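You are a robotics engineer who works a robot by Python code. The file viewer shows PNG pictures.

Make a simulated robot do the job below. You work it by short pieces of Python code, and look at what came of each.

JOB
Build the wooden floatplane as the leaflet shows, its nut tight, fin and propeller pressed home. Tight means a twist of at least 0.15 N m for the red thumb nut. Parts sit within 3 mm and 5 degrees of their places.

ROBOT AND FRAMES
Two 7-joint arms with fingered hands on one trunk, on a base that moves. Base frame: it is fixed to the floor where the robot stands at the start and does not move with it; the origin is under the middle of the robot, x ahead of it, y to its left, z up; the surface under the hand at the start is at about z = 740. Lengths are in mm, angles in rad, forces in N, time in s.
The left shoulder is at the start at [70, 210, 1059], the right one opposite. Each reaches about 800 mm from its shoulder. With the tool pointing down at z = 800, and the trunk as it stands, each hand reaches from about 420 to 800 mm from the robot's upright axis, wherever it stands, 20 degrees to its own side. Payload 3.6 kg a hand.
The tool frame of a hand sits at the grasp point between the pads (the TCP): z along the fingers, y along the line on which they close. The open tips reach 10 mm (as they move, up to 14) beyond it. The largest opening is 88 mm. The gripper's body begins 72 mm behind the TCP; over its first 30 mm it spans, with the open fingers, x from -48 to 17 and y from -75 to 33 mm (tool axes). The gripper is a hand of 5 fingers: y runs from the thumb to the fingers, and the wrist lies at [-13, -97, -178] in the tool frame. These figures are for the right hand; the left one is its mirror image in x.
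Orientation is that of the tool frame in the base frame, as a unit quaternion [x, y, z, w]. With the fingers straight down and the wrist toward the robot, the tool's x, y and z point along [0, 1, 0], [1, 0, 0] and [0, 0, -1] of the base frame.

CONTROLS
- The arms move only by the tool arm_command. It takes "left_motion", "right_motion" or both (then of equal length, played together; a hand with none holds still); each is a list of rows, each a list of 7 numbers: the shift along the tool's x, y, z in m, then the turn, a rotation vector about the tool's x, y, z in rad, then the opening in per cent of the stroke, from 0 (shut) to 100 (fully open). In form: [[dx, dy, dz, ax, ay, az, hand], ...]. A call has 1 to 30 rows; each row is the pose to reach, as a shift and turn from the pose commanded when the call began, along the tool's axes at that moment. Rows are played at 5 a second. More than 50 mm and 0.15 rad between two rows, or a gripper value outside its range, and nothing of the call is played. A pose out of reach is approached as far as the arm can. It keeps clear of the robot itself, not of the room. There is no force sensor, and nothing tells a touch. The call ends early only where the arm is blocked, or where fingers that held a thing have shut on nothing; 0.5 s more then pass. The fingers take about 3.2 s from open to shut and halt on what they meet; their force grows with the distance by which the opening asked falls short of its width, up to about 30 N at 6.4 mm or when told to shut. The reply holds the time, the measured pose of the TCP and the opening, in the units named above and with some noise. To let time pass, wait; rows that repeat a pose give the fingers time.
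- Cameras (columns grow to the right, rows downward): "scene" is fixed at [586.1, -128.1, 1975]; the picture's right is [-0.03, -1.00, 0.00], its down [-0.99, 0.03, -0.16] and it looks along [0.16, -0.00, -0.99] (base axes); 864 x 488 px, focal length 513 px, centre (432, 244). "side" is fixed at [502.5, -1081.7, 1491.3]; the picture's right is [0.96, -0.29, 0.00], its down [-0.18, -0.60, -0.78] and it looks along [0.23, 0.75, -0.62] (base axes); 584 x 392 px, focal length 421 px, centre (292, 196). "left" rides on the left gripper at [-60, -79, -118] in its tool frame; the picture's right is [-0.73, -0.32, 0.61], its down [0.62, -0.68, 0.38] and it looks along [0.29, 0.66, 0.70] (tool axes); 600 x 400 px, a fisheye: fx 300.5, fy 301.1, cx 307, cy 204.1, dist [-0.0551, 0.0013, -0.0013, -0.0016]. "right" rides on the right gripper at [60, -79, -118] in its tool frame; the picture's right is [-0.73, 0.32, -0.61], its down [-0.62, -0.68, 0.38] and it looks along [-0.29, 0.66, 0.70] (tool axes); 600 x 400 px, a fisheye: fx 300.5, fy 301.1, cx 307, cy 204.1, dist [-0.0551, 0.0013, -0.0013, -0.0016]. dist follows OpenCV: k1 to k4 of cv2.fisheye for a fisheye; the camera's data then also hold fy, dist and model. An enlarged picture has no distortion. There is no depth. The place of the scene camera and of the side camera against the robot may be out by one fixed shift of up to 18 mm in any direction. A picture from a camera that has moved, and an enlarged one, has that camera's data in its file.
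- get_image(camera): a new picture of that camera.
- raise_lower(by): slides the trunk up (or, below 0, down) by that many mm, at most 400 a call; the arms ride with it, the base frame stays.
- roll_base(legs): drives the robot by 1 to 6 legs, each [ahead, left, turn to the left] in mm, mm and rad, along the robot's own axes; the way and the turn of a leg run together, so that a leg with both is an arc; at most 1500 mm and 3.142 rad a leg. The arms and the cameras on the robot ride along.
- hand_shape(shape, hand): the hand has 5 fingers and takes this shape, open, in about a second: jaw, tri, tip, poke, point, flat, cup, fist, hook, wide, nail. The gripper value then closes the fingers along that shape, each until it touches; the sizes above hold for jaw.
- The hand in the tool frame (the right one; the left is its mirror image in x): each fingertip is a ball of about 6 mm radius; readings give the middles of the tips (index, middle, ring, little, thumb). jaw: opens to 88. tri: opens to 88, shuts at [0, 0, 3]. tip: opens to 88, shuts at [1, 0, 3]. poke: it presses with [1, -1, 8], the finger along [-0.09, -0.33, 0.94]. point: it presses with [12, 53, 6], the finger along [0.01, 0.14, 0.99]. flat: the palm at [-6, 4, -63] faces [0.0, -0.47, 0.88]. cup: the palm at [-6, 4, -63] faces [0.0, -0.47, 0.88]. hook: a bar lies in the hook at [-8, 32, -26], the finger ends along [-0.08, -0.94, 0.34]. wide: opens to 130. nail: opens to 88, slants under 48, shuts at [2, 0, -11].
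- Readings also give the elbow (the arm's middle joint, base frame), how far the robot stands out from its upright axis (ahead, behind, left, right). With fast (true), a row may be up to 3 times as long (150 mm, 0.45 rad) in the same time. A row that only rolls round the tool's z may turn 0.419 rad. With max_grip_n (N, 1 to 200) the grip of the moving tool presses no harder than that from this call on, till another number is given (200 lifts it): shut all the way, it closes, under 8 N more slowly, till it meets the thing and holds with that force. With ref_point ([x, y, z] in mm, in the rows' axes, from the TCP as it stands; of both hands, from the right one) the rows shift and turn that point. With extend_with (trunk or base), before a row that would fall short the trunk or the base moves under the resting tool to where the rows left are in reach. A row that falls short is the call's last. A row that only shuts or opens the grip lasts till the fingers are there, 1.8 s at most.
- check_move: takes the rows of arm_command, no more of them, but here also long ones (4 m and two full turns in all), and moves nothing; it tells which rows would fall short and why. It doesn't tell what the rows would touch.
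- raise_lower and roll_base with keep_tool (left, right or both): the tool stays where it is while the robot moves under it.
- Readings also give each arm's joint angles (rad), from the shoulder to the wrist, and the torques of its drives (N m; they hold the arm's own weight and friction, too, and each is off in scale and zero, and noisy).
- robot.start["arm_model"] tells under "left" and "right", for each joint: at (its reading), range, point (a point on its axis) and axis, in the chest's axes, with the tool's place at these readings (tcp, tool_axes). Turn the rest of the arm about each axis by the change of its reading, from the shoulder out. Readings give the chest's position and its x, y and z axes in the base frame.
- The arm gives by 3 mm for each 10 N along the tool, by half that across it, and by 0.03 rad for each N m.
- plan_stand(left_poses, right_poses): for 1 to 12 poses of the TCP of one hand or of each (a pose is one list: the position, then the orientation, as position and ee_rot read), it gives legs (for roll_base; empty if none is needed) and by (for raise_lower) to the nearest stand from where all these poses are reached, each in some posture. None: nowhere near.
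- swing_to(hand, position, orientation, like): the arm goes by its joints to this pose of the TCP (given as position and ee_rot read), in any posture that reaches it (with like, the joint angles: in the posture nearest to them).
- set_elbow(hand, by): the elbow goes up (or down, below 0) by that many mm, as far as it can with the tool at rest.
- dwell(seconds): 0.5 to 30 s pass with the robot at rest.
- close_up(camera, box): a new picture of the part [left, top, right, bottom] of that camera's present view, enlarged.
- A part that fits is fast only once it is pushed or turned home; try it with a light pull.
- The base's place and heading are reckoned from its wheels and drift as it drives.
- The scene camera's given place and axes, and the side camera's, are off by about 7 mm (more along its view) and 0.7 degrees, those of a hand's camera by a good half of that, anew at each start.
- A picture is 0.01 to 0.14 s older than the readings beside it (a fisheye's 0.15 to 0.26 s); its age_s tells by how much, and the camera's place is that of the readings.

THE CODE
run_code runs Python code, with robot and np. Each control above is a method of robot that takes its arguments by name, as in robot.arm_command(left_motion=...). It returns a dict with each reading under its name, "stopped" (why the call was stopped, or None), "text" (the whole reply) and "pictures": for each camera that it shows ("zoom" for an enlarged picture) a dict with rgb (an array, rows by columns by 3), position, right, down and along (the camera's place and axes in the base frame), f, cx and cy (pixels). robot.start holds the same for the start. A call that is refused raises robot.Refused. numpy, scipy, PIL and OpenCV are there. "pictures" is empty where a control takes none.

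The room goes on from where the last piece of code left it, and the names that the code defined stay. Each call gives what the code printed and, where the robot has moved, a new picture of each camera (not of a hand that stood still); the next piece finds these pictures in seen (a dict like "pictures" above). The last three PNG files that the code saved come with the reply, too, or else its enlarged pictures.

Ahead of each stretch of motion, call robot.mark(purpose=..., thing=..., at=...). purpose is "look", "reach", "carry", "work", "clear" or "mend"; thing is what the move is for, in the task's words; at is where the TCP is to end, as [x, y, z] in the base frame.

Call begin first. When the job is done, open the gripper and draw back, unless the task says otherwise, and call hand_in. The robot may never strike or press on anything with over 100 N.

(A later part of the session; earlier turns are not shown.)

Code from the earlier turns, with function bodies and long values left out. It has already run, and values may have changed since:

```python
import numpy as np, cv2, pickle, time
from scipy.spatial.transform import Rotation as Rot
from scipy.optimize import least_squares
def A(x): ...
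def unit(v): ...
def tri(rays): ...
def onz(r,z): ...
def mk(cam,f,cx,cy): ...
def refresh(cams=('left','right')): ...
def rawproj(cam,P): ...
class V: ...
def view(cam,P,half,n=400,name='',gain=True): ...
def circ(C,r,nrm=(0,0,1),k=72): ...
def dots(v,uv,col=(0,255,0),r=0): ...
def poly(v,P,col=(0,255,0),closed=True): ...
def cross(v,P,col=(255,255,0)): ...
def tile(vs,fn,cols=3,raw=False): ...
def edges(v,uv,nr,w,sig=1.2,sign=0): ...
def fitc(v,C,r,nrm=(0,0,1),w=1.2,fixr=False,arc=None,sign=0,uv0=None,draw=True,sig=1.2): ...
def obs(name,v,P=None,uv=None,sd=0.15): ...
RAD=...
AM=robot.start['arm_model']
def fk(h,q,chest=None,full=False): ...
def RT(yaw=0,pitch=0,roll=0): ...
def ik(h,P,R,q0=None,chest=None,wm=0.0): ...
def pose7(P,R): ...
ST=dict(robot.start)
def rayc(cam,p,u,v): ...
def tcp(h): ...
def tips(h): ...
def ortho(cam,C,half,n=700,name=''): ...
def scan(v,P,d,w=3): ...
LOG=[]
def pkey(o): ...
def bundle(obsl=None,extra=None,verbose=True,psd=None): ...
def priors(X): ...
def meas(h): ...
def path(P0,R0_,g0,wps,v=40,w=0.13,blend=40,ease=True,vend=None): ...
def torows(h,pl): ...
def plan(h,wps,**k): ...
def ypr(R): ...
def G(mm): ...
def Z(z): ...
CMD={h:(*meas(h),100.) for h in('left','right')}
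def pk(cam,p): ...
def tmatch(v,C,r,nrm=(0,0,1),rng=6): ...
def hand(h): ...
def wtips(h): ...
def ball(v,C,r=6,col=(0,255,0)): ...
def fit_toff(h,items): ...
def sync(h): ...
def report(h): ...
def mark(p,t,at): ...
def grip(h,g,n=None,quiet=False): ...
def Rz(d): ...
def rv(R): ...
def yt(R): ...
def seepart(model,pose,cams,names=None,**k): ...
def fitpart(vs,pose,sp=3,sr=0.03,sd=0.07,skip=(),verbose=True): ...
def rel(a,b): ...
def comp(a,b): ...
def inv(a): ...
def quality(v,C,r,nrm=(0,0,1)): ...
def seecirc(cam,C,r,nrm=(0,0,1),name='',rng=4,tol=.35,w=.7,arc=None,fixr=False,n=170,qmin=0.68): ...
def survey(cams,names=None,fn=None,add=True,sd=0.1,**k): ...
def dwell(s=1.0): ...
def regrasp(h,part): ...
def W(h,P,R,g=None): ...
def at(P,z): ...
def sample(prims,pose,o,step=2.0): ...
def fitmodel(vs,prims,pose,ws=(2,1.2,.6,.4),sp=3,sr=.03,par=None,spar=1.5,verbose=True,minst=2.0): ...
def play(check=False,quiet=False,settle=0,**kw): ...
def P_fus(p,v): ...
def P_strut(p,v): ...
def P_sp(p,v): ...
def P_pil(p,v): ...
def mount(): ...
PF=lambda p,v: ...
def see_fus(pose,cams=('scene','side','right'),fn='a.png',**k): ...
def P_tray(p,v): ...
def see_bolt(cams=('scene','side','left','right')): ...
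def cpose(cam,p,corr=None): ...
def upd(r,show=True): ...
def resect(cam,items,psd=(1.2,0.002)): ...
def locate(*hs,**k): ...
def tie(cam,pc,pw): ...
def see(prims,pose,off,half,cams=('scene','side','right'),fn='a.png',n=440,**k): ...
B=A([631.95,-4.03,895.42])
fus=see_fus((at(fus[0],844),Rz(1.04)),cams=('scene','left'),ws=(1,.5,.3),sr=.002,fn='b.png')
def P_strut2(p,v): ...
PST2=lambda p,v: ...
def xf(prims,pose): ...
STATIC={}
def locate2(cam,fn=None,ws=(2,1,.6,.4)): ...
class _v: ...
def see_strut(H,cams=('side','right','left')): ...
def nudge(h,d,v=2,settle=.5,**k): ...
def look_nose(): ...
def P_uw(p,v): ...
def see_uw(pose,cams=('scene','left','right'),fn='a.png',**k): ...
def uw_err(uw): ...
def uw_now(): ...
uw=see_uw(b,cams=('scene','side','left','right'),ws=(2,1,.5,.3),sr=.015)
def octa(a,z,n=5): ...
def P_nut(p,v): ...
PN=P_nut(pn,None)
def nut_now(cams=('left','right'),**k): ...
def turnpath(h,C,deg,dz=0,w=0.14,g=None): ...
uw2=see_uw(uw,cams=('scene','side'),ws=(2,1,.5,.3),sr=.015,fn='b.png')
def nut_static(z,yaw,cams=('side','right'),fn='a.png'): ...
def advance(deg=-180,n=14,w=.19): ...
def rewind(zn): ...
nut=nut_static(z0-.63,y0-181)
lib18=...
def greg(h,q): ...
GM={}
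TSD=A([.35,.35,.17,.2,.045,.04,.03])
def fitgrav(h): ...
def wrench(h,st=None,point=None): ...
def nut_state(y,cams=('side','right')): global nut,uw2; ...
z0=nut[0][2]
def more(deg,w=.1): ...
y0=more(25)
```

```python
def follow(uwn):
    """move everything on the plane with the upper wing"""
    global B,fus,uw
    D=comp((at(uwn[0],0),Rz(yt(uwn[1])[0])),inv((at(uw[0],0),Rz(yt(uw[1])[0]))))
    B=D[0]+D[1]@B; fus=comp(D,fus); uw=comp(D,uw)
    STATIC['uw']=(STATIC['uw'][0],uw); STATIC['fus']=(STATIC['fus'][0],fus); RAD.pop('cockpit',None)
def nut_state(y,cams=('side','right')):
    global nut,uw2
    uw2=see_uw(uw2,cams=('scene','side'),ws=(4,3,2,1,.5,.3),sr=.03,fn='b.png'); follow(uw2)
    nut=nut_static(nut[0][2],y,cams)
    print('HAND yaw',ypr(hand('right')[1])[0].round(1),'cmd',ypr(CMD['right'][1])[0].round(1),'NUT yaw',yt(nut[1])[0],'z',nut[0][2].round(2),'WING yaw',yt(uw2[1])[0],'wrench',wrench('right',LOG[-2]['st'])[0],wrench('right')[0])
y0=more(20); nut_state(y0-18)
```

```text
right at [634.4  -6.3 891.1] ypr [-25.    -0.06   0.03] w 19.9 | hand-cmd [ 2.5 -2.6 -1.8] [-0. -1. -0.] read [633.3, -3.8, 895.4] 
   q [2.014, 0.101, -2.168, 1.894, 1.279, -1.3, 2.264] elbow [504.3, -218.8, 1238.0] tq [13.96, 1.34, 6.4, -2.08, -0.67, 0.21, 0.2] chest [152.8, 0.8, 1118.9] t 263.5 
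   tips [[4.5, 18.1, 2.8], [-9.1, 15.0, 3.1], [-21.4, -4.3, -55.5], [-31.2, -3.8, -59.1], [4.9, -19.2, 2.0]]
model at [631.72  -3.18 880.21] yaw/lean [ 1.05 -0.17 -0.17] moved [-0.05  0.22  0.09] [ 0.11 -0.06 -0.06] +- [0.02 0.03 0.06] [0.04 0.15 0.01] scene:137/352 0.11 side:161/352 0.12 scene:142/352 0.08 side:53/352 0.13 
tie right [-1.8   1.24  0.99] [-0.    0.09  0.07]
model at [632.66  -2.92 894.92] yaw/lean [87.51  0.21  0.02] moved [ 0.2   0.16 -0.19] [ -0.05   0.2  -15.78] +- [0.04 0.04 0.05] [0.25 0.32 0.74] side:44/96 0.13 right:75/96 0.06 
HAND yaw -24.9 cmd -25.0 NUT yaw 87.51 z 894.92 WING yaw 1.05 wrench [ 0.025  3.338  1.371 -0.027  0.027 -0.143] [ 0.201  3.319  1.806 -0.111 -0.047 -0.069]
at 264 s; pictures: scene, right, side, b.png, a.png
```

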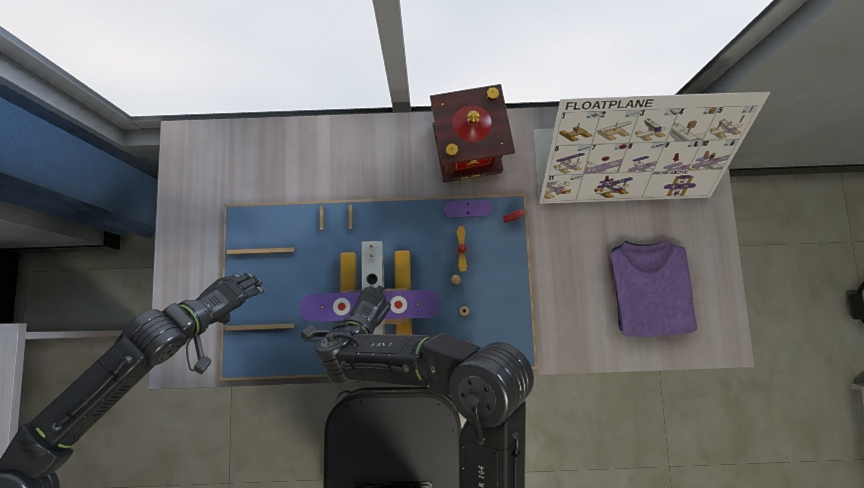

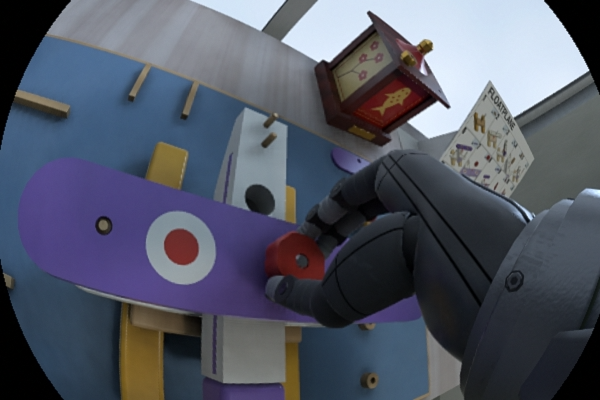

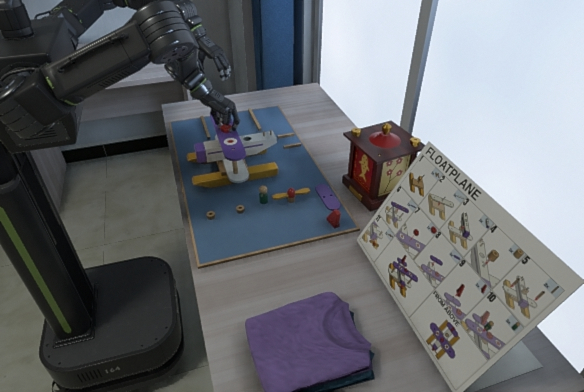

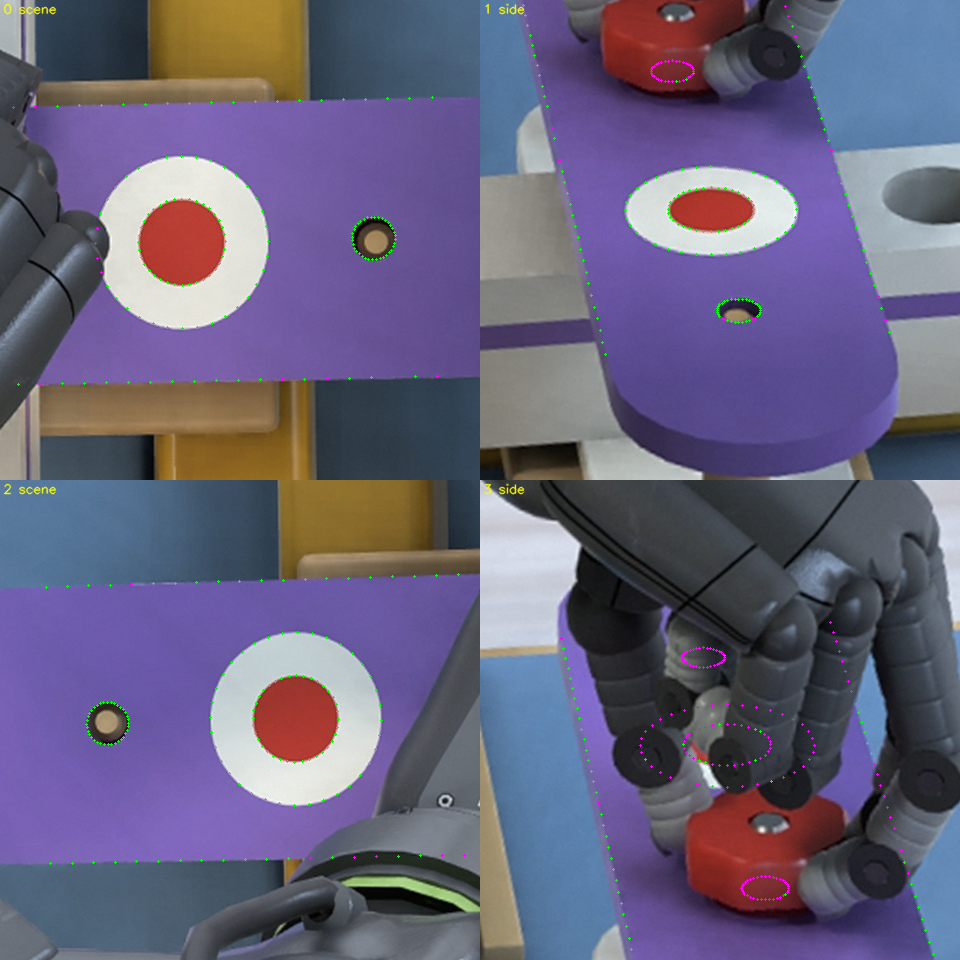

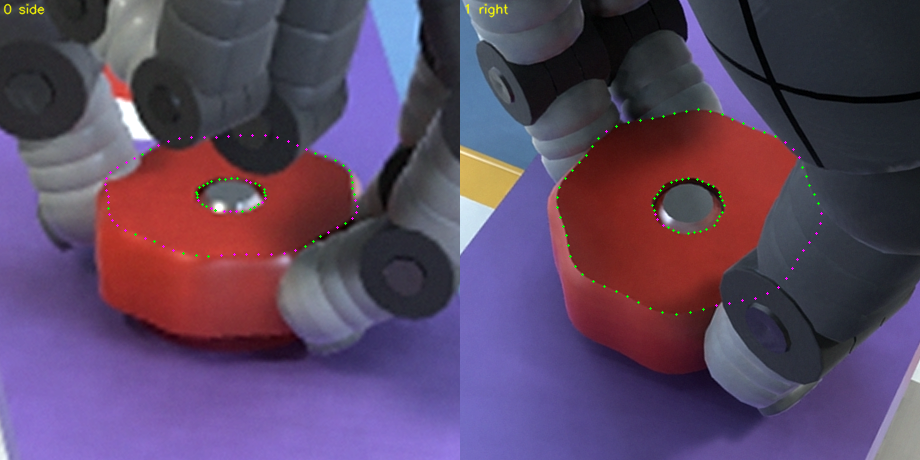

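```python
import inspect
for c in ['scene','side','left','right']:
    upd(robot.get_image(camera=c))
tile([view('scene',B,200,500),view('side',B,120,500),view('left',B,80,500),view('right',B-Z(5),45,500)],'a.png',cols=2)
report('right'); print(wrench('right'))
print(PN[:30])
print(LOG[-1].keys(), LOG[-1]['st'].keys())
```

```text
right at [634.4  -6.3 891.1] ypr [-25.    -0.06   0.03] w 19.9 | hand-cmd [ 2.5 -2.6 -1.8] [-0. -1. -0.] read [633.3, -3.8, 895.4] 
   q [2.014, 0.101, -2.168, 1.894, 1.279, -1.3, 2.264] elbow [504.3, -218.8, 1238.0] tq [13.96, 1.34, 6.4, -2.08, -0.67, 0.21, 0.2] chest [152.8, 0.8, 1118.9] t 263.5 
   tips [[4.5, 18.1, 2.8], [-9.1, 15.0, 3.1], [-21.4, -4.3, -55.5], [-31.2, -3.8, -59.1], [4.9, -19.2, 2.0]]
(array([ 0.201,  3.319,  1.806, -0.111, -0.047, -0.069]), array([0.56 , 0.652, 0.615, 0.123, 0.101, 0.075]))
[('line', array([14.886,  0.   ,  0.   ]), array([14.955,  1.473,  0.   ]), 1), ('line', array([14.955,  1.473,  0.   ]), array([15.071,  2.998,  0.   ]), 1), ('line', array([15.071,  2.998,  0.   ]), array([15.026,  4.558,  0.   ]), 1), ('line', array([15.026,  4.558,  0.   ]), array([14.635,  6.062,  0.   ]), 1), ('line', array([14.635,  6.062,  0.   ]), array([13.848,  7.402,  0.   ]), 1), ('line', array([13.848,  7.402,  0.   ]), array([12.776,  8.537,  0.   ]), 1), ('line', array([12.776,  8.537,  0.   ]), array([11.616,  9.533,  0.   ]), 1), ('line', array([11.616,  9.533,  0.   ]), array([10.526, 10.526,  0.   ]), 1), ('line', array([10.526, 10.526,  0.   ]), array([ 9.533, 11.616,  0.   ]), 1), ('line', array([ 9.533, 11.616,  0.   ]), array([ 8.537, 12.776,  0.   ]), 1), ('line', array([ 8.537, 12.776,  0.   ]), array([ 7.402, 13.848,  0.   ]), 1), ('line', array([ 7.402, 13.848,  0.   ]), array([ 6.062, 14.635,  0.   ]), 1),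 ('line', array([ 6.062, 14.635,  0.   ]), array([ 4.558, 15.026,  0.   ]), 1), ('line', array([ 4.558, 15.026,  0.   ]), array([ 2.998, 15.071,  0.   ]), 1), ('line', array([ 2.998, 15.071,  0.   ]), array([ 1.473, 14.955,  0.   ]), 1), ('line', array([ 1.473, 14.955,  0.   ]), array([ 0.   , 14.886,  0.   ]), 1), ('line', array([ 0.   , 14.886,  0.   ]), array([-1.473, 14.955,  0.   ]), 1), ('line', array([-1.473, 14.955,  0.   ]), array([-2.998, 15.071,  0.   ]), 1), ('line', array([-2.998, 15.071,  0.   ]), array([-4.558, 15.026,  0.   ]), 1), ('line', array([-4.558, 15.026,  0.   ]), array([-6.062, 14.635,  0.   ]), 1), ('line', array([-6.062, 14.635,  0.   ]), array([-7.402, 13.848,  0.   ]), 1), ('line', array([-7.402, 13.848,  0.   ]), array([-8.537, 12.776,  0.   ]), 1), ('line', array([-8.537, 12.776,  0.   ]), array([-9.533, 11.616,  0.   ]), 1), ('line', array([-9.533, 11.616,  0.   ]), array([-10.526,  10.526,   0.   ]), 1), ('line', array([-10.526,  10.526,   0.   ]), array([-11.616,   9.533,   0.   ]), 1), ('line', array([-11.616,   9.533,   0.   ]), array([-12.776,   8.537,   0.   ]), 1), ('line', array([-12.776,   8.537,   0.   ]), array([-13.848,   7.402,   0.   ]), 1), ('line', array([-13.848,   7.402,   0.   ]), array([-14.635,   6.062,   0.   ]), 1), ('line', array([-14.635,   6.062,   0.   ]), array([-15.026,   4.558,   0.   ]), 1), ('line', array([-15.026,   4.558,   0.   ]), array([-15.071,   2.998,   0.   ]), 1)]
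dict_keys(['st', 'cam']) dict_keys(['stopped', 'text', 'clock', 'left_position', 'left_ee_rot', 'left_width', 'left_shape', 'left_fingertips', 'left_joint angles', 'left_joint torques', 'left_elbow', 'right_position', 'right_ee_rot', 'right_width', 'right_shape', 'right_fingertips', 'right_joint angles', 'right_joint torques', 'right_elbow', 'trunk travel left (down, up)', 'robot x, y, heading', 'stands out', 'chest position', 'chest axes', "left joints allow a turn about the tool's z of", "right joints allow a turn about the tool's z of", 'taken'])
at 264 s; pictures: a.png
```

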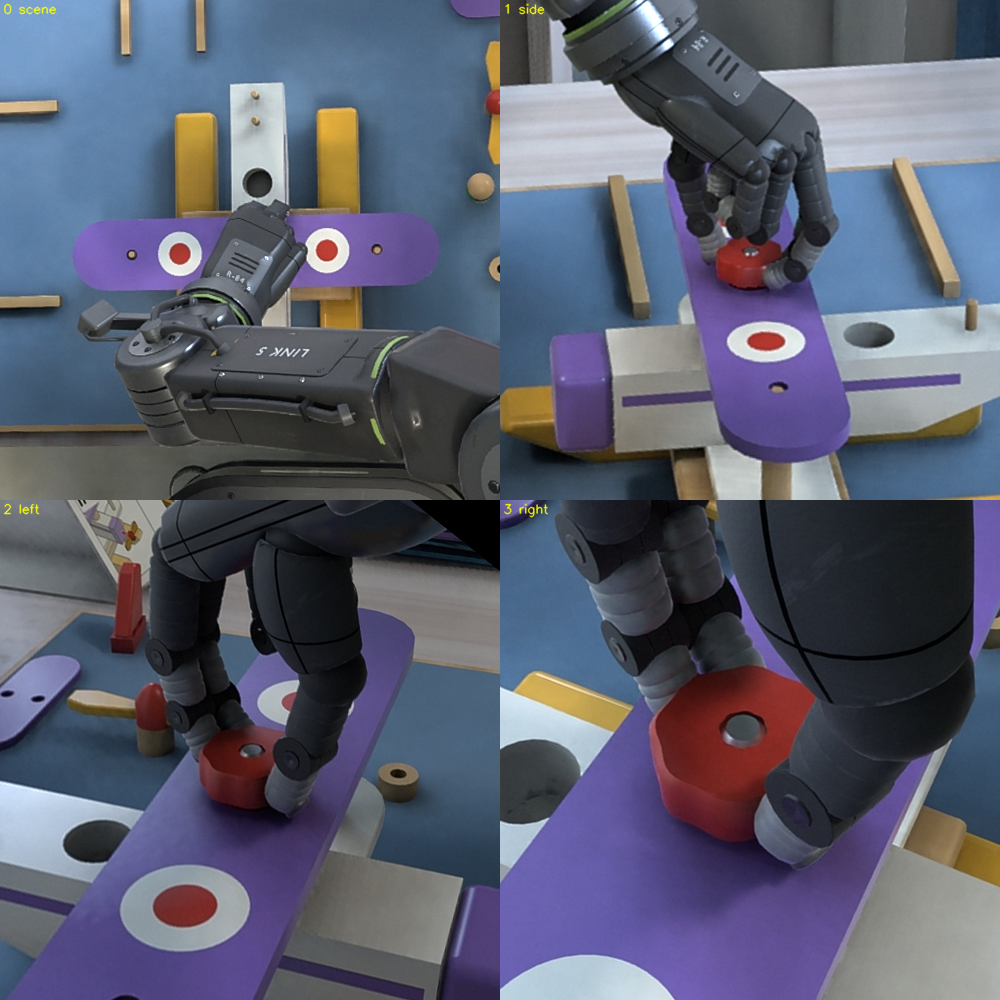

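```python
mark('work','red thumb nut',at(B,892))
rewind(895.3)
dwell(0.5)
nut_state(87.5)
report('right')
```

```text
model at [631.75  -3.22 880.  ] yaw/lean [ 1.04 -0.   -0.06] moved [ 0.03 -0.04 -0.21] [-0.11  0.17 -0.01] +- [0.02 0.03 0.03] [0.02 0.17 0.01] scene:118/352 0.13 side:155/352 0.10 scene:119/352 0.08 side:107/352 0.09 
tie right [-0.72  0.26  0.66] [0.2  0.04 0.02]
model at [632.54  -2.97 894.99] yaw/lean [90.14  0.19  0.03] moved [0.04 0.15 0.07] [-0.03  0.19  2.64] +- [0.03 0.09 0.08] [0.16 0.23 0.56] side:71/96 0.07 right:91/96 0.04 
HAND yaw 130.1 cmd 130.0 NUT yaw 90.14 z 894.99 WING yaw 1.04 wrench [ 0.568  0.231 -0.065 -0.076  0.078  0.087] [-0.504 -0.192  0.065  0.055 -0.089 -0.094]
right at [632.6  -2.7 892.7] ypr [130.06  -0.34   0.02] w 47.2 | hand-cmd [0.1 0.  0.2] [4. 4. 1.] read [633.0, -2.3, 895.1] 
   q [1.571, 0.365, -1.719, 1.342, 2.253, -1.288, -1.438] elbow [515.0, -293.1, 1115.3] tq [16.07, 1.2, 6.25, 0.13, 0.55, 0.21, 0.13] chest [153.1, 1.6, 1119.8] t 268.8 
   tips [[7.3, 29.3, 3.6], [-7.1, 29.4, 2.8], [-20.9, -5.9, -46.1], [-29.9, -7.2, -52.5], [-0.1, -30.1, 3.0]]
at 269 s; pictures: scene, right, side, b.png, a.png
```

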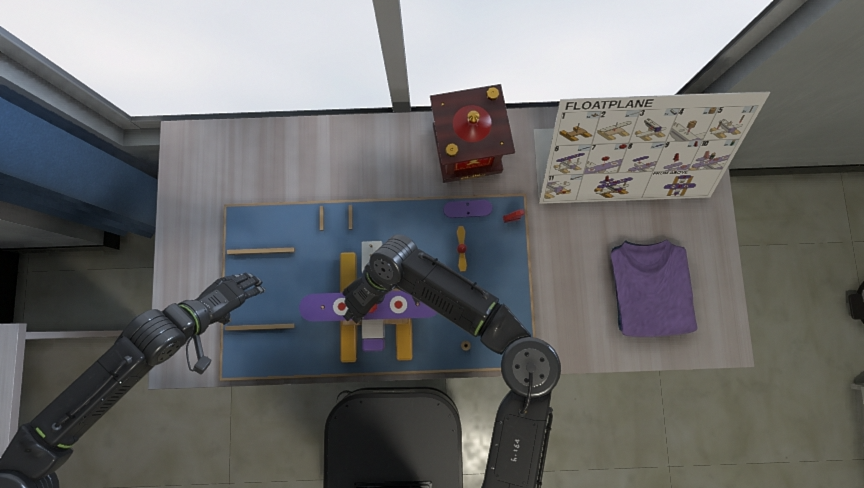

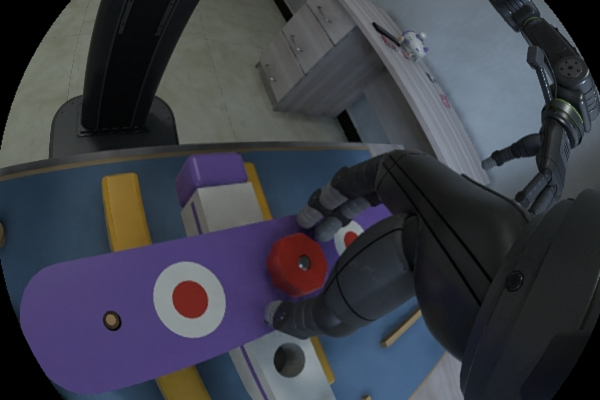

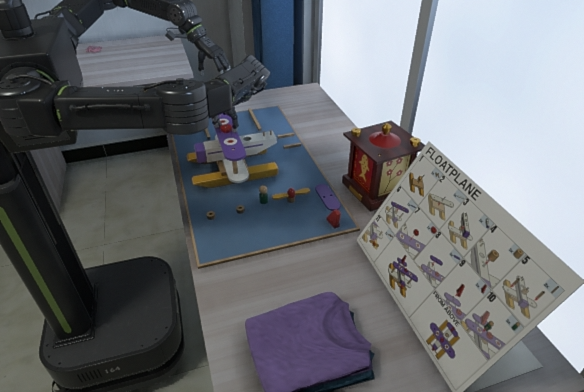

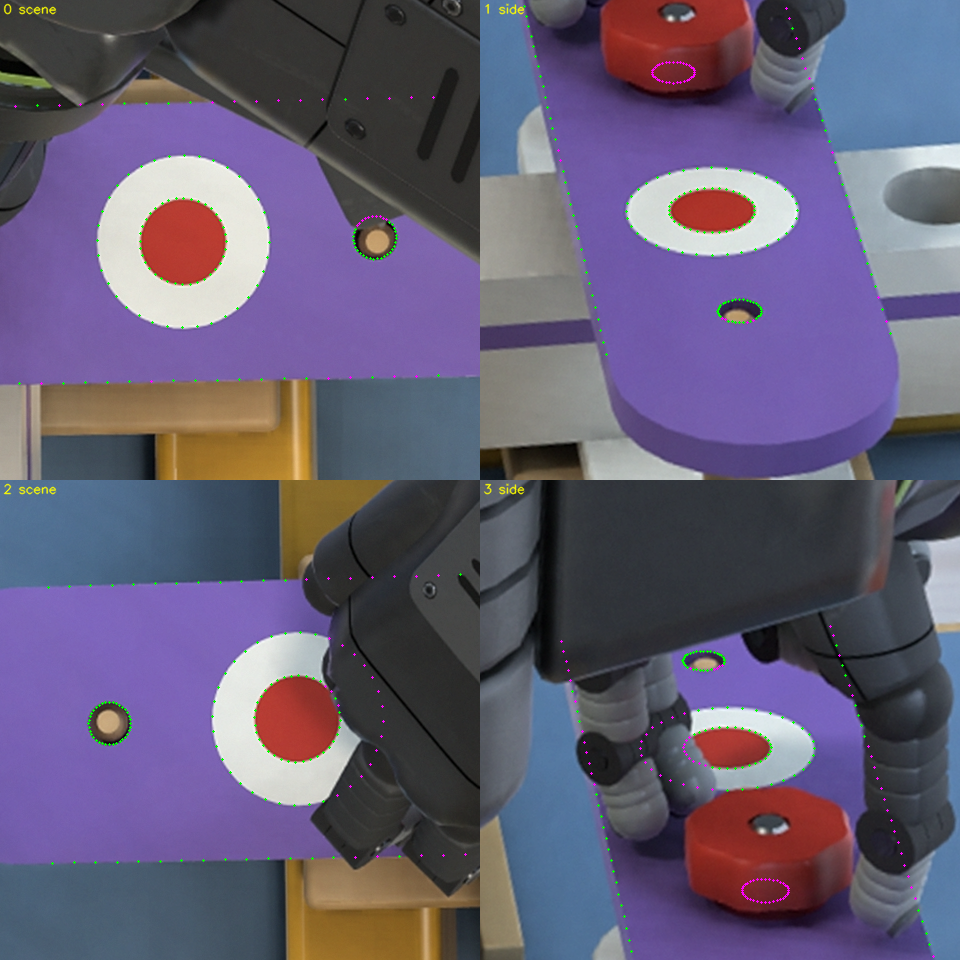

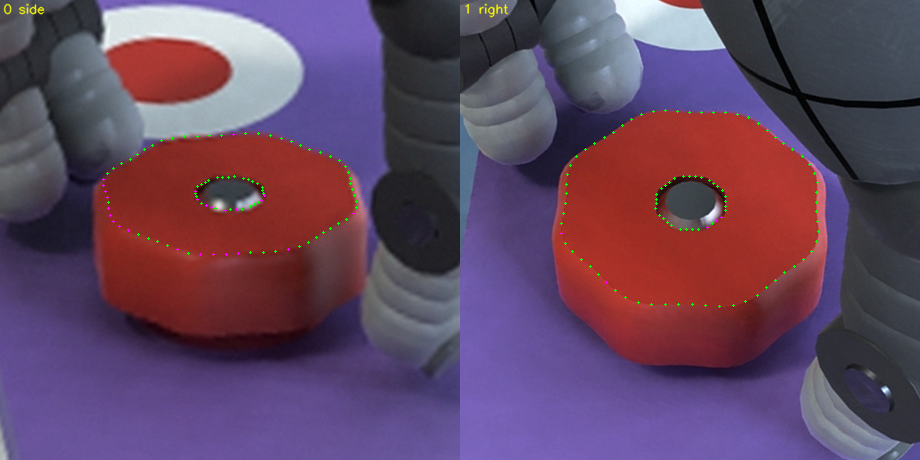

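```python
grip('right',0,18,quiet=True)
report('right'); print(wrench('right'))
nut=nut_static(nut[0][2],88,fn='c.png')
y=more(30); nut_state(y-25); report('right')
```

```text
right at [632.7  -3.2 891.7] ypr [130.02  -0.27  -0.01] w 21.8 | hand-cmd [ 0.2 -0.4 -0.8] [4. 3. 0.] read [632.6, -2.3, 895.0] 
   q [1.571, 0.365, -1.719, 1.342, 2.253, -1.288, -1.438] elbow [519.7, -291.9, 1116.4] tq [16.8, 1.76, 6.6, -0.51, 0.27, 0.38, 0.05] chest [152.8, 1.7, 1119.8] t 270.6 
   tips [[7.5, 17.4, 3.5], [-6.7, 18.2, 3.0], [-21.6, -5.6, -50.7], [-30.7, -7.5, -55.3], [1.2, -18.7, 2.0]]
(array([ 1.603, -0.663,  0.843,  0.044, -0.086, -0.049]), array([0.672, 0.568, 0.446, 0.103, 0.125, 0.078]))
tie right [-0.52  0.4   0.77] [ 0.03  0.05 -0.03]
model at [632.51  -3.11 895.1 ] yaw/lean [90.28  0.04  0.24] moved [0.   0.   0.11] [-0.24  0.05  2.28] +- [0.04 0.1  0.09] [0.19 0.3  0.74] side:52/96 0.09 right:72/96 0.04 
right at [632.3  -2.1 892.1] ypr [100.53   0.02   0.03] w 20.4 | hand-cmd [-0.1  0.7 -0.4] [-0.  0.  9.] read [632.5, -2.1, 894.8] 
   q [1.644, 0.506, -1.824, 1.602, 2.135, -0.885, -0.904] elbow [498.5, -332.5, 1134.7] tq [15.88, 2.1, 7.25, -1.63, 0.01, 0.72, 0.07] chest [152.7, 1.6, 1122.6] t 272.9 
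   tips [[7.9, 16.3, 2.3], [-8.4, 18.5, 3.2], [-21.1, -3.8, -55.1], [-31.2, -5.3, -60.3], [-0.7, -19.1, 2.1]]
model at [632.69  -2.78 879.96] yaw/lean [ 0.85 -0.07 -0.07] moved [ 0.94  0.44 -0.04] [ 0.01 -0.07 -0.19] +- [0.02 0.04 0.06] [0.04 0.16 0.01] scene:25/352 0.16 side:165/352 0.09 scene:127/352 0.08 side:62/352 0.10 
tie right [ 0.54 -0.46  0.34] [0.07 0.15 0.03]
model at [633.53  -2.46 894.85] yaw/lean [67.15  0.    0.09] moved [ 0.09  0.21 -0.25] [-0.09  0.    1.87] +- [0.05 0.11 0.11] [0.26 0.32 0.72] side:41/96 0.11 right:73/96 0.06 
HAND yaw 100.6 cmd 100.0 NUT yaw 67.15 z 894.85 WING yaw 0.85 wrench [ 2.763 -1.433  1.273  0.007 -0.161 -0.243] [ 3.171 -1.348  1.319  0.049  0.041 -0.058]
right at [632.5  -2.4 892.5] ypr [100.55  -0.09   0.16] w 20.4 | hand-cmd [ 0.   0.4 -0. ] [ 1.  3. 10.] read [632.5, -2.1, 894.8] 
   q [1.644, 0.506, -1.824, 1.602, 2.135, -0.885, -0.904] elbow [498.5, -332.5, 1134.7] tq [15.88, 2.1, 7.25, -1.63, 0.01, 0.72, 0.07] chest [152.7, 1.6, 1122.6] t 272.9 
   tips [[7.9, 16.3, 2.3], [-8.4, 18.5, 3.2], [-21.1, -3.8, -55.1], [-31.2, -5.3, -60.3], [-0.7, -19.1, 2.1]]
at 273 s; pictures: scene, right, side, c.png, b.png, a.png
```

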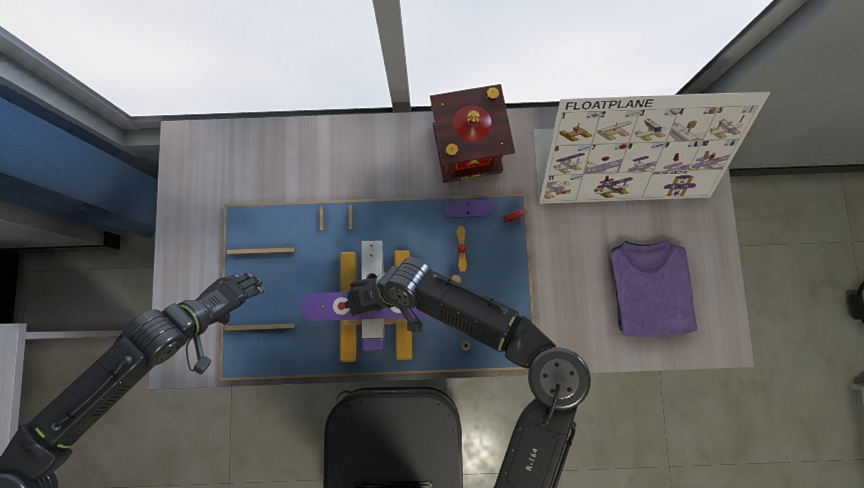

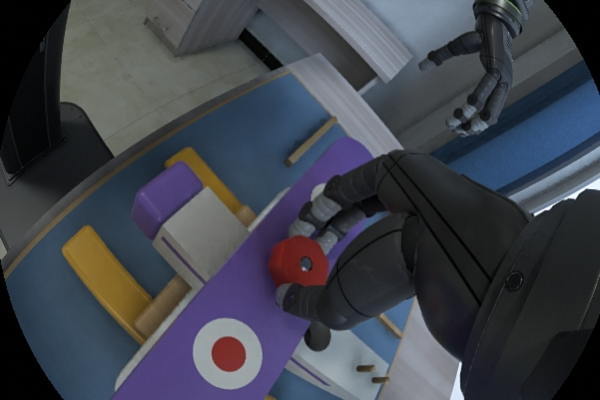

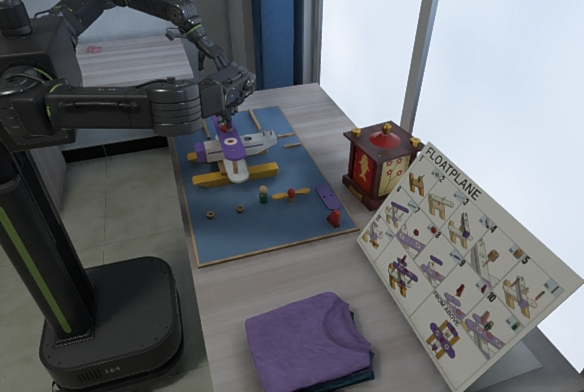

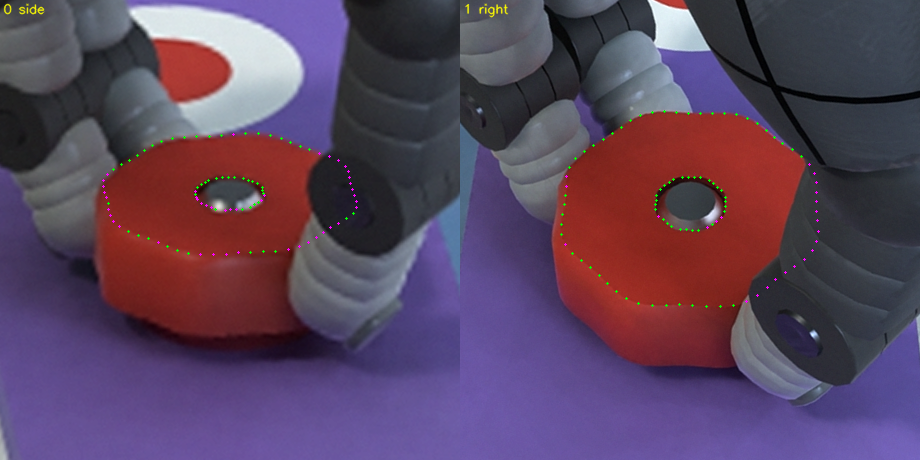

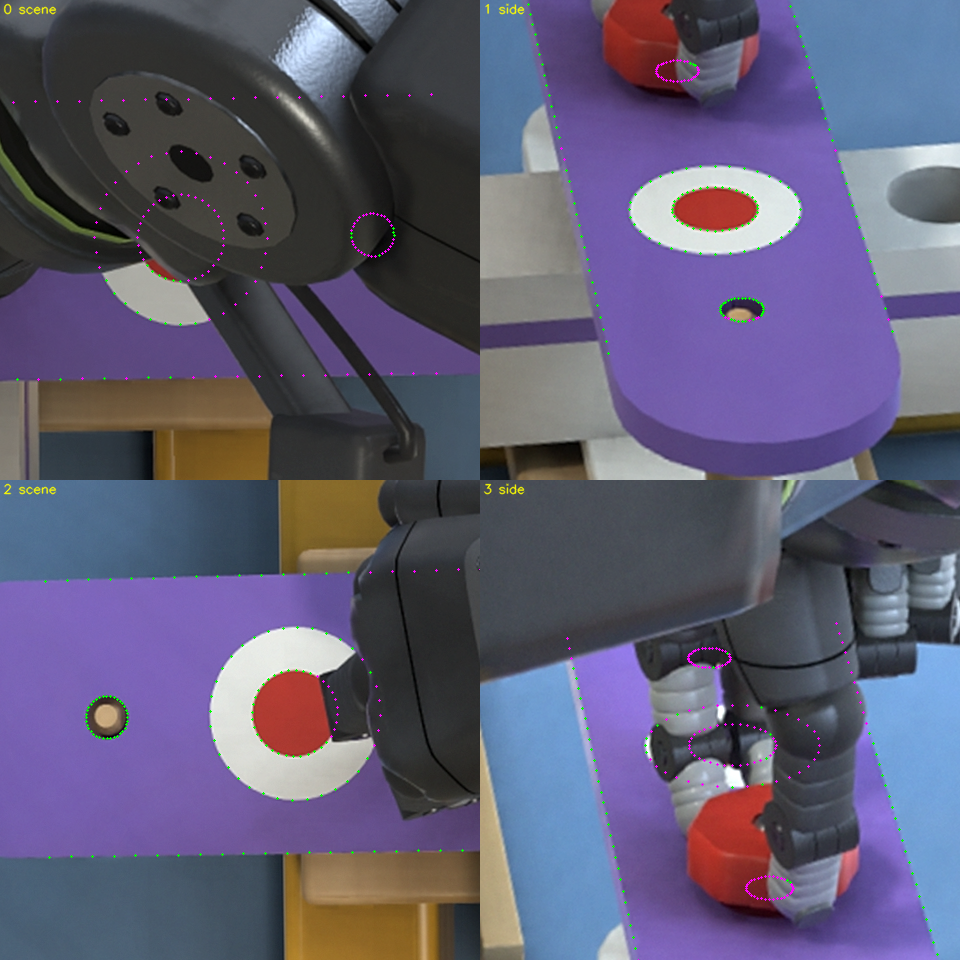

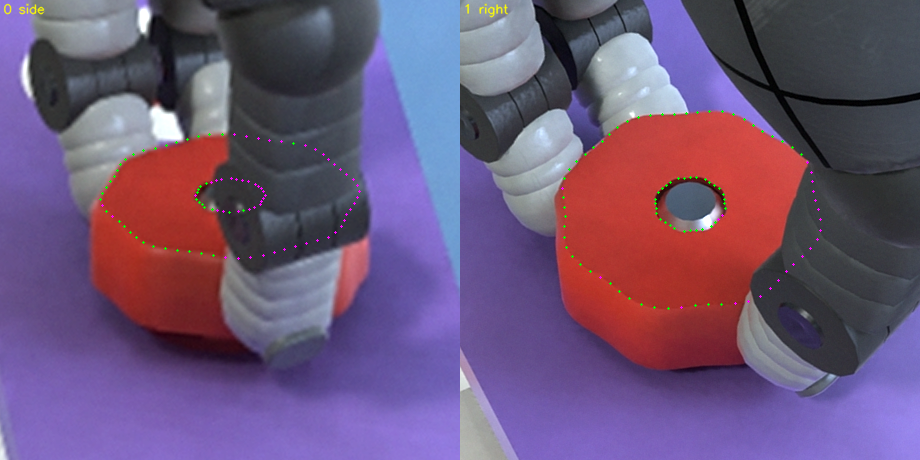

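```python
def wavg(h,n=8):
    ws=[];tq=[]
    for i in range(n):
        upd(robot.get_image(camera='side')); ws.append(wrench(h)[0]); tq.append(LOG[-1]['st'][h+'_joint torques'])
    return np.mean(ws,0),np.std(ws,0),np.mean(tq,0),np.std(tq,0)
print(*wavg('right'),sep='\n')
# history of yaw lag during the free turns
for i,l in enumerate(LOG[-45:]):
    st=l['st']
    from scipy.spatial.transform import Rotation as Rot_
    R=Rot_.from_quat(st['right_ee_rot']).as_matrix()
    print(round(st['clock'],1),ypr(R)[0].round(1),st['right_width'],wrench('right',st)[0],[t[0] for t in st['right_fingertips']])
```

```text
[ 3.171 -1.348  1.319  0.049  0.041 -0.058]
[0. 0. 0. 0. 0. 0.]
[15.88  2.1   7.25 -1.63  0.01  0.72  0.07]
[0. 0. 0. 0. 0. 0. 0.]
209.8 129.9 23.8 [-1.348 -0.739  0.264  0.035  0.006 -0.025] [7.7, -6.4, -19.1, -30.2, 0.0]
213.9 -50.2 23.0 [ 0.327 -0.742  1.159 -0.135  0.006 -0.136] [7.7, -8.4, -21.2, -31.0, 0.8]
214.4 -50.0 23.0 [ 0.353 -1.102  1.495  0.064 -0.02   0.058] [7.7, -8.4, -21.2, -31.0, 0.8]
216.2 -50.1 47.4 [-0.085  0.12  -0.05  -0.008 -0.024  0.01 ] [7.9, -8.1, -20.3, -31.1, -1.3]
219.5 130.1 47.7 [ 0.771  0.024 -0.245 -0.024  0.096  0.089] [7.9, -8.1, -21.1, -31.2, -1.3]
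221.3 130.0 24.0 [-1.391 -0.834  1.244  0.072 -0.085 -0.072] [7.9, -8.0, -20.8, -29.2, -0.3]
225.3 -49.8 22.0 [-1.058  2.23   1.495 -0.085 -0.017 -0.049] [7.0, -6.7, -20.4, -31.4, 0.9]
225.8 -49.9 22.0 [-1.771  2.523  1.252 -0.031 -0.052 -0.01 ] [7.9, -6.7, -20.4, -31.4, 0.9]
227.6 -49.8 46.4 [-0.145  0.112 -0.087 -0.01  -0.03   0.01 ] [7.8, -7.5, -20.8, -29.9, 0.5]
230.9 129.9 47.0 [ 0.452  0.149 -0.224 -0.053  0.071  0.052] [7.8, -7.8, -20.8, -30.7, 0.5]
232.7 130.0 25.3 [-1.269 -0.442  0.46  -0.015 -0.031 -0.038] [7.2, -6.4, -21.8, -29.6, 0.3]
236.8 -49.9 23.5 [-0.436  0.433  0.631 -0.134  0.002 -0.136] [7.2, -7.7, -22.2, -31.3, -1.1]
237.3 -49.9 23.5 [-0.557 -0.596  0.484  0.104 -0.081  0.094] [7.2, -7.7, -22.2, -31.3, -1.1]
239.1 -49.9 46.6 [ 0.013  0.101 -0.061 -0.015  0.002 -0.007] [6.0, -7.3, -21.1, -30.7, -0.4]
242.5 130.1 46.6 [0.177 0.397 0.314 0.003 0.109 0.092] [6.0, -7.3, -21.5, -29.3, -0.4]
244.3 130.0 23.1 [ 0.682 -1.139 -0.382 -0.026  0.114  0.005] [7.8, -8.7, -21.4, -29.9, -0.3]
248.3 -50.0 21.7 [-0.975  0.958 -1.669 -0.113  0.    -0.109] [7.5, -8.7, -21.2, -30.4, -0.3]
248.8 -50.0 21.7 [-1.511  0.157 -1.811  0.033 -0.046  0.051] [7.5, -8.7, -21.2, -30.4, -0.3]
250.7 -50.0 46.4 [ 0.222  0.146 -0.093 -0.029  0.018 -0.029] [7.9, -7.5, -20.4, -30.7, -0.5]
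253.9 129.7 46.4 [ 0.635  0.008 -0.067 -0.058  0.074  0.091] [7.9, -7.5, -20.4, -31.6, -0.5]
255.8 130.3 21.2 [-0.85   0.371 -0.468 -0.037  0.091  0.043] [7.6, -9.0, -21.0, -30.3, -0.1]
258.6 19.9 19.3 [-2.38   0.742 -0.319 -0.133  0.106 -0.115] [8.5, -6.3, -21.4, -31.2, 0.4]
259.2 20.0 19.4 [-3.142  0.226 -0.2    0.034 -0.022 -0.004] [8.5, -6.3, -21.4, -31.2, 0.4]
260.9 -4.9 19.1 [ 2.845  3.352  0.772 -0.13   0.038 -0.134] [8.5, -6.3, -21.4, -31.2, 0.4]
261.4 -5.3 18.9 [1.706 3.046 1.339 0.071 0.059 0.049] [10.1, -6.9, -21.4, -31.2, 1.8]
263.0 -24.9 20.1 [ 0.025  3.338  1.371 -0.027  0.027 -0.143] [3.5, -8.2, -21.4, -31.2, 5.5]
263.5 -25.0 19.9 [ 0.201  3.319  1.806 -0.111 -0.047 -0.069] [4.5, -9.1, -21.4, -31.2, 4.9]
263.5 -25.0 19.9 [ 0.201  3.319  1.806 -0.111 -0.047 -0.069] [4.5, -9.1, -21.4, -31.2, 4.9]
263.5 -25.0 19.9 [ 0.201  3.319  1.806 -0.111 -0.047 -0.069] [4.5, -9.1, -21.4, -31.2, 4.9]
263.5 -25.0 19.9 [ 0.201  3.319  1.806 -0.111 -0.047 -0.069] [4.5, -9.1, -21.4, -31.2, 4.9]
263.5 -25.0 19.9 [ 0.201  3.319  1.806 -0.111 -0.047 -0.069] [4.5, -9.1, -21.4, -31.2, 4.9]
265.2 -24.7 47.6 [-0.005  0.054  0.207 -0.012  0.029 -0.002] [7.3, -7.1, -21.3, -29.9, -0.1]
268.3 130.1 47.2 [ 0.568  0.231 -0.065 -0.076  0.078  0.087] [7.3, -7.1, -20.9, -29.9, -0.1]
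268.8 130.1 47.2 [-0.504 -0.192  0.065  0.055 -0.089 -0.094] [7.3, -7.1, -20.9, -29.9, -0.1]
270.6 130.0 21.8 [ 1.603 -0.663  0.843  0.044 -0.086 -0.049] [7.5, -6.7, -21.6, -30.7, 1.2]
272.4 100.6 20.5 [ 2.763 -1.433  1.273  0.007 -0.161 -0.243] [7.9, -8.4, -21.1, -31.2, -0.7]
272.9 100.6 20.4 [ 3.171 -1.348  1.319  0.049  0.041 -0.058] [7.9, -8.4, -21.1, -31.2, -0.7]
272.9 100.6 20.4 [ 3.171 -1.348  1.319  0.049  0.041 -0.058] [7.9, -8.4, -21.1, -31.2, -0.7]
272.9 100.6 20.4 [ 3.171 -1.348  1.319  0.049  0.041 -0.058] [7.9, -8.4, -21.1, -31.2, -0.7]
272.9 100.6 20.4 [ 3.171 -1.348  1.319  0.049  0.041 -0.058] [7.9, -8.4, -21.1, -31.2, -0.7]
272.9 100.6 20.4 [ 3.171 -1.348  1.319  0.049  0.041 -0.058] [7.9, -8.4, -21.1, -31.2, -0.7]
272.9 100.6 20.4 [ 3.171 -1.348  1.319  0.049  0.041 -0.058] [7.9, -8.4, -21.1, -31.2, -0.7]
272.9 100.6 20.4 [ 3.171 -1.348  1.319  0.049  0.041 -0.058] [7.9, -8.4, -21.1, -31.2, -0.7]
272.9 100.6 20.4 [ 3.171 -1.348  1.319  0.049  0.041 -0.058] [7.9, -8.4, -21.1, -31.2, -0.7]
272.9 100.6 20.4 [ 3.171 -1.348  1.319  0.049  0.041 -0.058] [7.9, -8.4, -21.1, -31.2, -0.7]
at 273 s; pictures: none, as the robot has not moved
```

```python
def more2(deg,sh,n=None,w=.1):
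    y0=yt(nut[1])[0]
    pl=turnpath('right',CMD['right'][0],-deg,w=w); Rf=pl[-1][1]
    pl=[(P+(i+1)/len(pl)*(Rf@A(sh)),R,g) for i,(P,R,g) in enumerate(pl)]
    kw={} if n is None else dict(max_grip_n=n)
    play(right=pl,settle=.5,**kw); return y0
y=more2(25,[1.0,0.5,0],n=22); nut_state(y-17)
```

```text
right at [632.9  -2.5 891.6] ypr [75.42 -0.42 -0.  ] w 19.6 | hand-cmd [ 1.3 -0.5 -0.9] [ 7. -2.  7.] read [632.8, -1.5, 895.6] 
   q [1.855, 0.522, -2.075, 1.817, 1.876, -0.525, -0.218] elbow [493.8, -342.6, 1181.1] tq [14.11, 0.79, 6.3, -0.04, 0.52, 0.33, 0.38] chest [154.5, 1.6, 1117.9] t 275.2 
   tips [[8.5, 15.3, 3.4], [-6.8, 17.4, 2.3], [-21.1, -3.8, -55.1], [-31.2, -5.3, -60.3], [-0.6, -19.5, 1.0]]
model at [632.6   -2.86 879.93] yaw/lean [ 0.71 -0.2  -0.1 ] moved [-0.1  -0.08 -0.03] [ 0.02 -0.13 -0.14] +- [0.02 0.04 0.05] [0.03 0.15 0.01] scene:14/352 0.16 side:163/352 0.08 scene:135/352 0.08 side:80/352 0.10 
tie right [-1.11  1.06  1.13] [-0.11  0.08  0.  ]
model at [633.42  -2.74 894.9 ] yaw/lean [47.44  0.2  -0.08] moved [0.08 0.02 0.06] [ 0.08  0.2  -2.71] +- [0.05 0.07 0.08] [0.25 0.28 0.77] side:52/96 0.12 right:67/96 0.06 
HAND yaw 75.4 cmd 75.0 NUT yaw 47.44 z 894.9 WING yaw 0.71 wrench [-2.111 -0.625  1.289 -0.098 -0.123 -0.314] [-3.25  -1.241  1.497  0.014 -0.091 -0.312]
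at 275 s; pictures: scene, right, side, b.png, a.png
```

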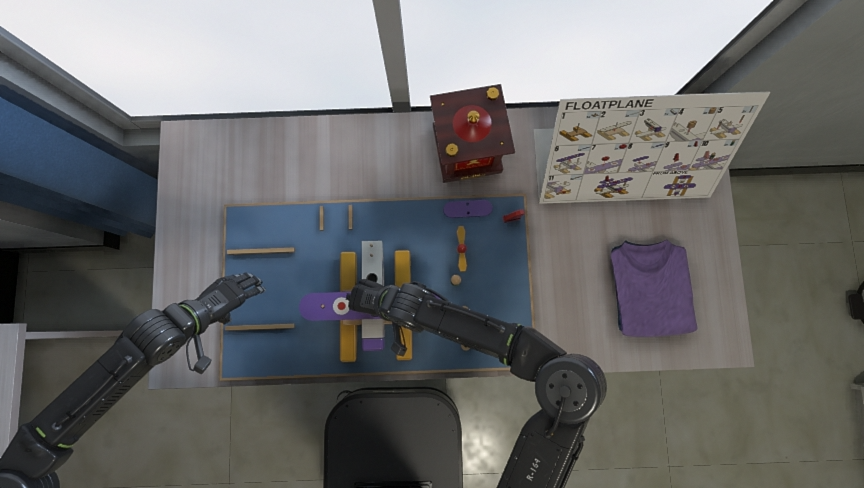

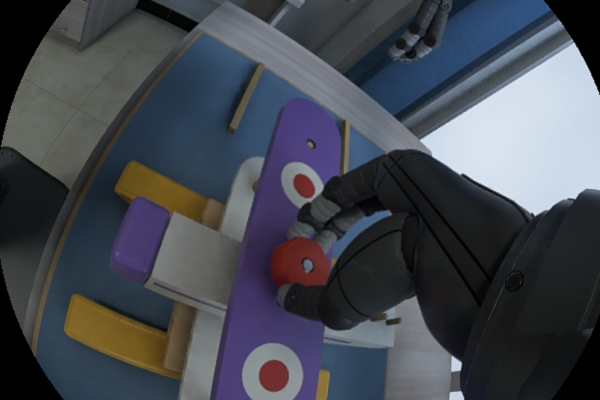

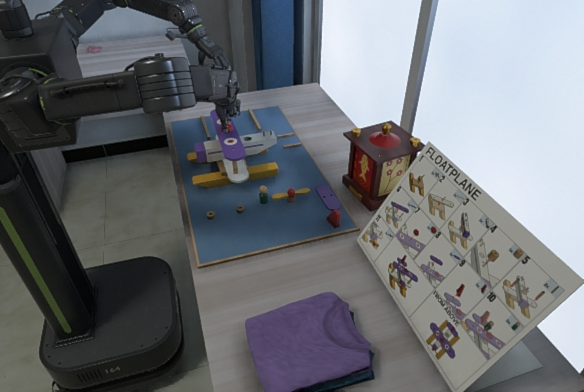

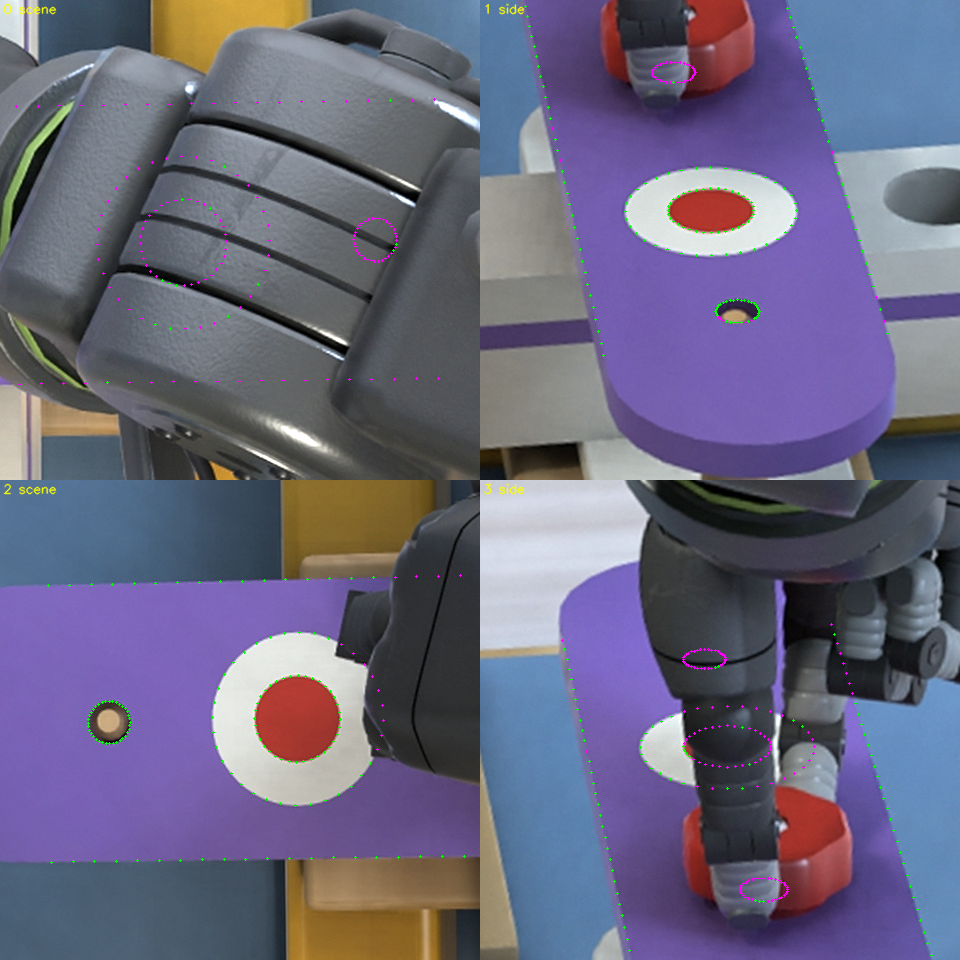

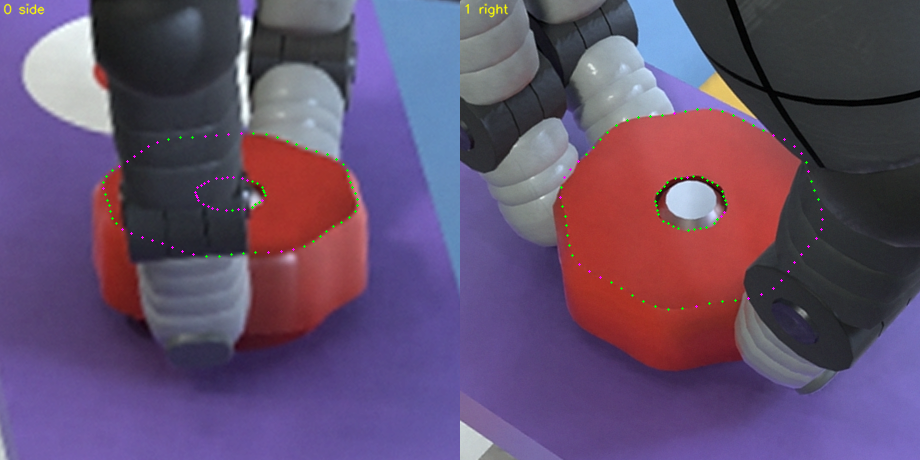

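```python
y=more2(20,[-0.4,0.3,0],n=22); nut_state(y-14)
```

```text
right at [633.4  -1.6 891.5] ypr [55.5  -0.35 -0.14] w 19.6 | hand-cmd [ 1.3  0.4 -1. ] [ 4. -5.  9.] read [632.9, -1.4, 895.2] 
   q [1.951, 0.483, -2.18, 1.937, 1.319, -0.485, 0.663] elbow [491.1, -333.2, 1206.5] tq [13.22, 2.04, 4.6, -2.23, -0.15, -0.21, 0.29] chest [154.0, 2.4, 1118.7] t 277.4 
   tips [[8.8, 14.3, 3.1], [-6.8, 17.4, 2.3], [-21.1, -3.8, -55.1], [-31.2, -5.3, -60.3], [-0.6, -19.5, 1.0]]
model at [632.75  -3.67 879.86] yaw/lean [ 0.1  -0.05 -0.06] moved [ 0.15 -0.81 -0.07] [-0.03  0.15 -0.6 ] +- [0.02 0.04 0.05] [0.03 0.17 0.01] scene:49/352 0.14 side:165/352 0.08 scene:140/352 0.08 side:67/352 0.09 
tie right [-0.94 -0.23  0.7 ] [-0.02  0.08  0.07]
model at [633.61  -3.59 894.82] yaw/lean [31.54  0.26  0.3 ] moved [ 0.1  -0.01 -0.08] [-0.3   0.25 -1.9 ] +- [0.05 0.05 0.06] [0.24 0.27 0.77] side:58/96 0.09 right:64/96 0.08 
HAND yaw 55.6 cmd 55.0 NUT yaw 31.54 z 894.82 WING yaw 0.1 wrench [ 2.351 -3.069 -1.704  0.199  0.099 -0.285] [ 1.754 -2.381 -1.553  0.032 -0.037 -0.371]
at 277 s; pictures: scene, right, side, b.png, a.png
```

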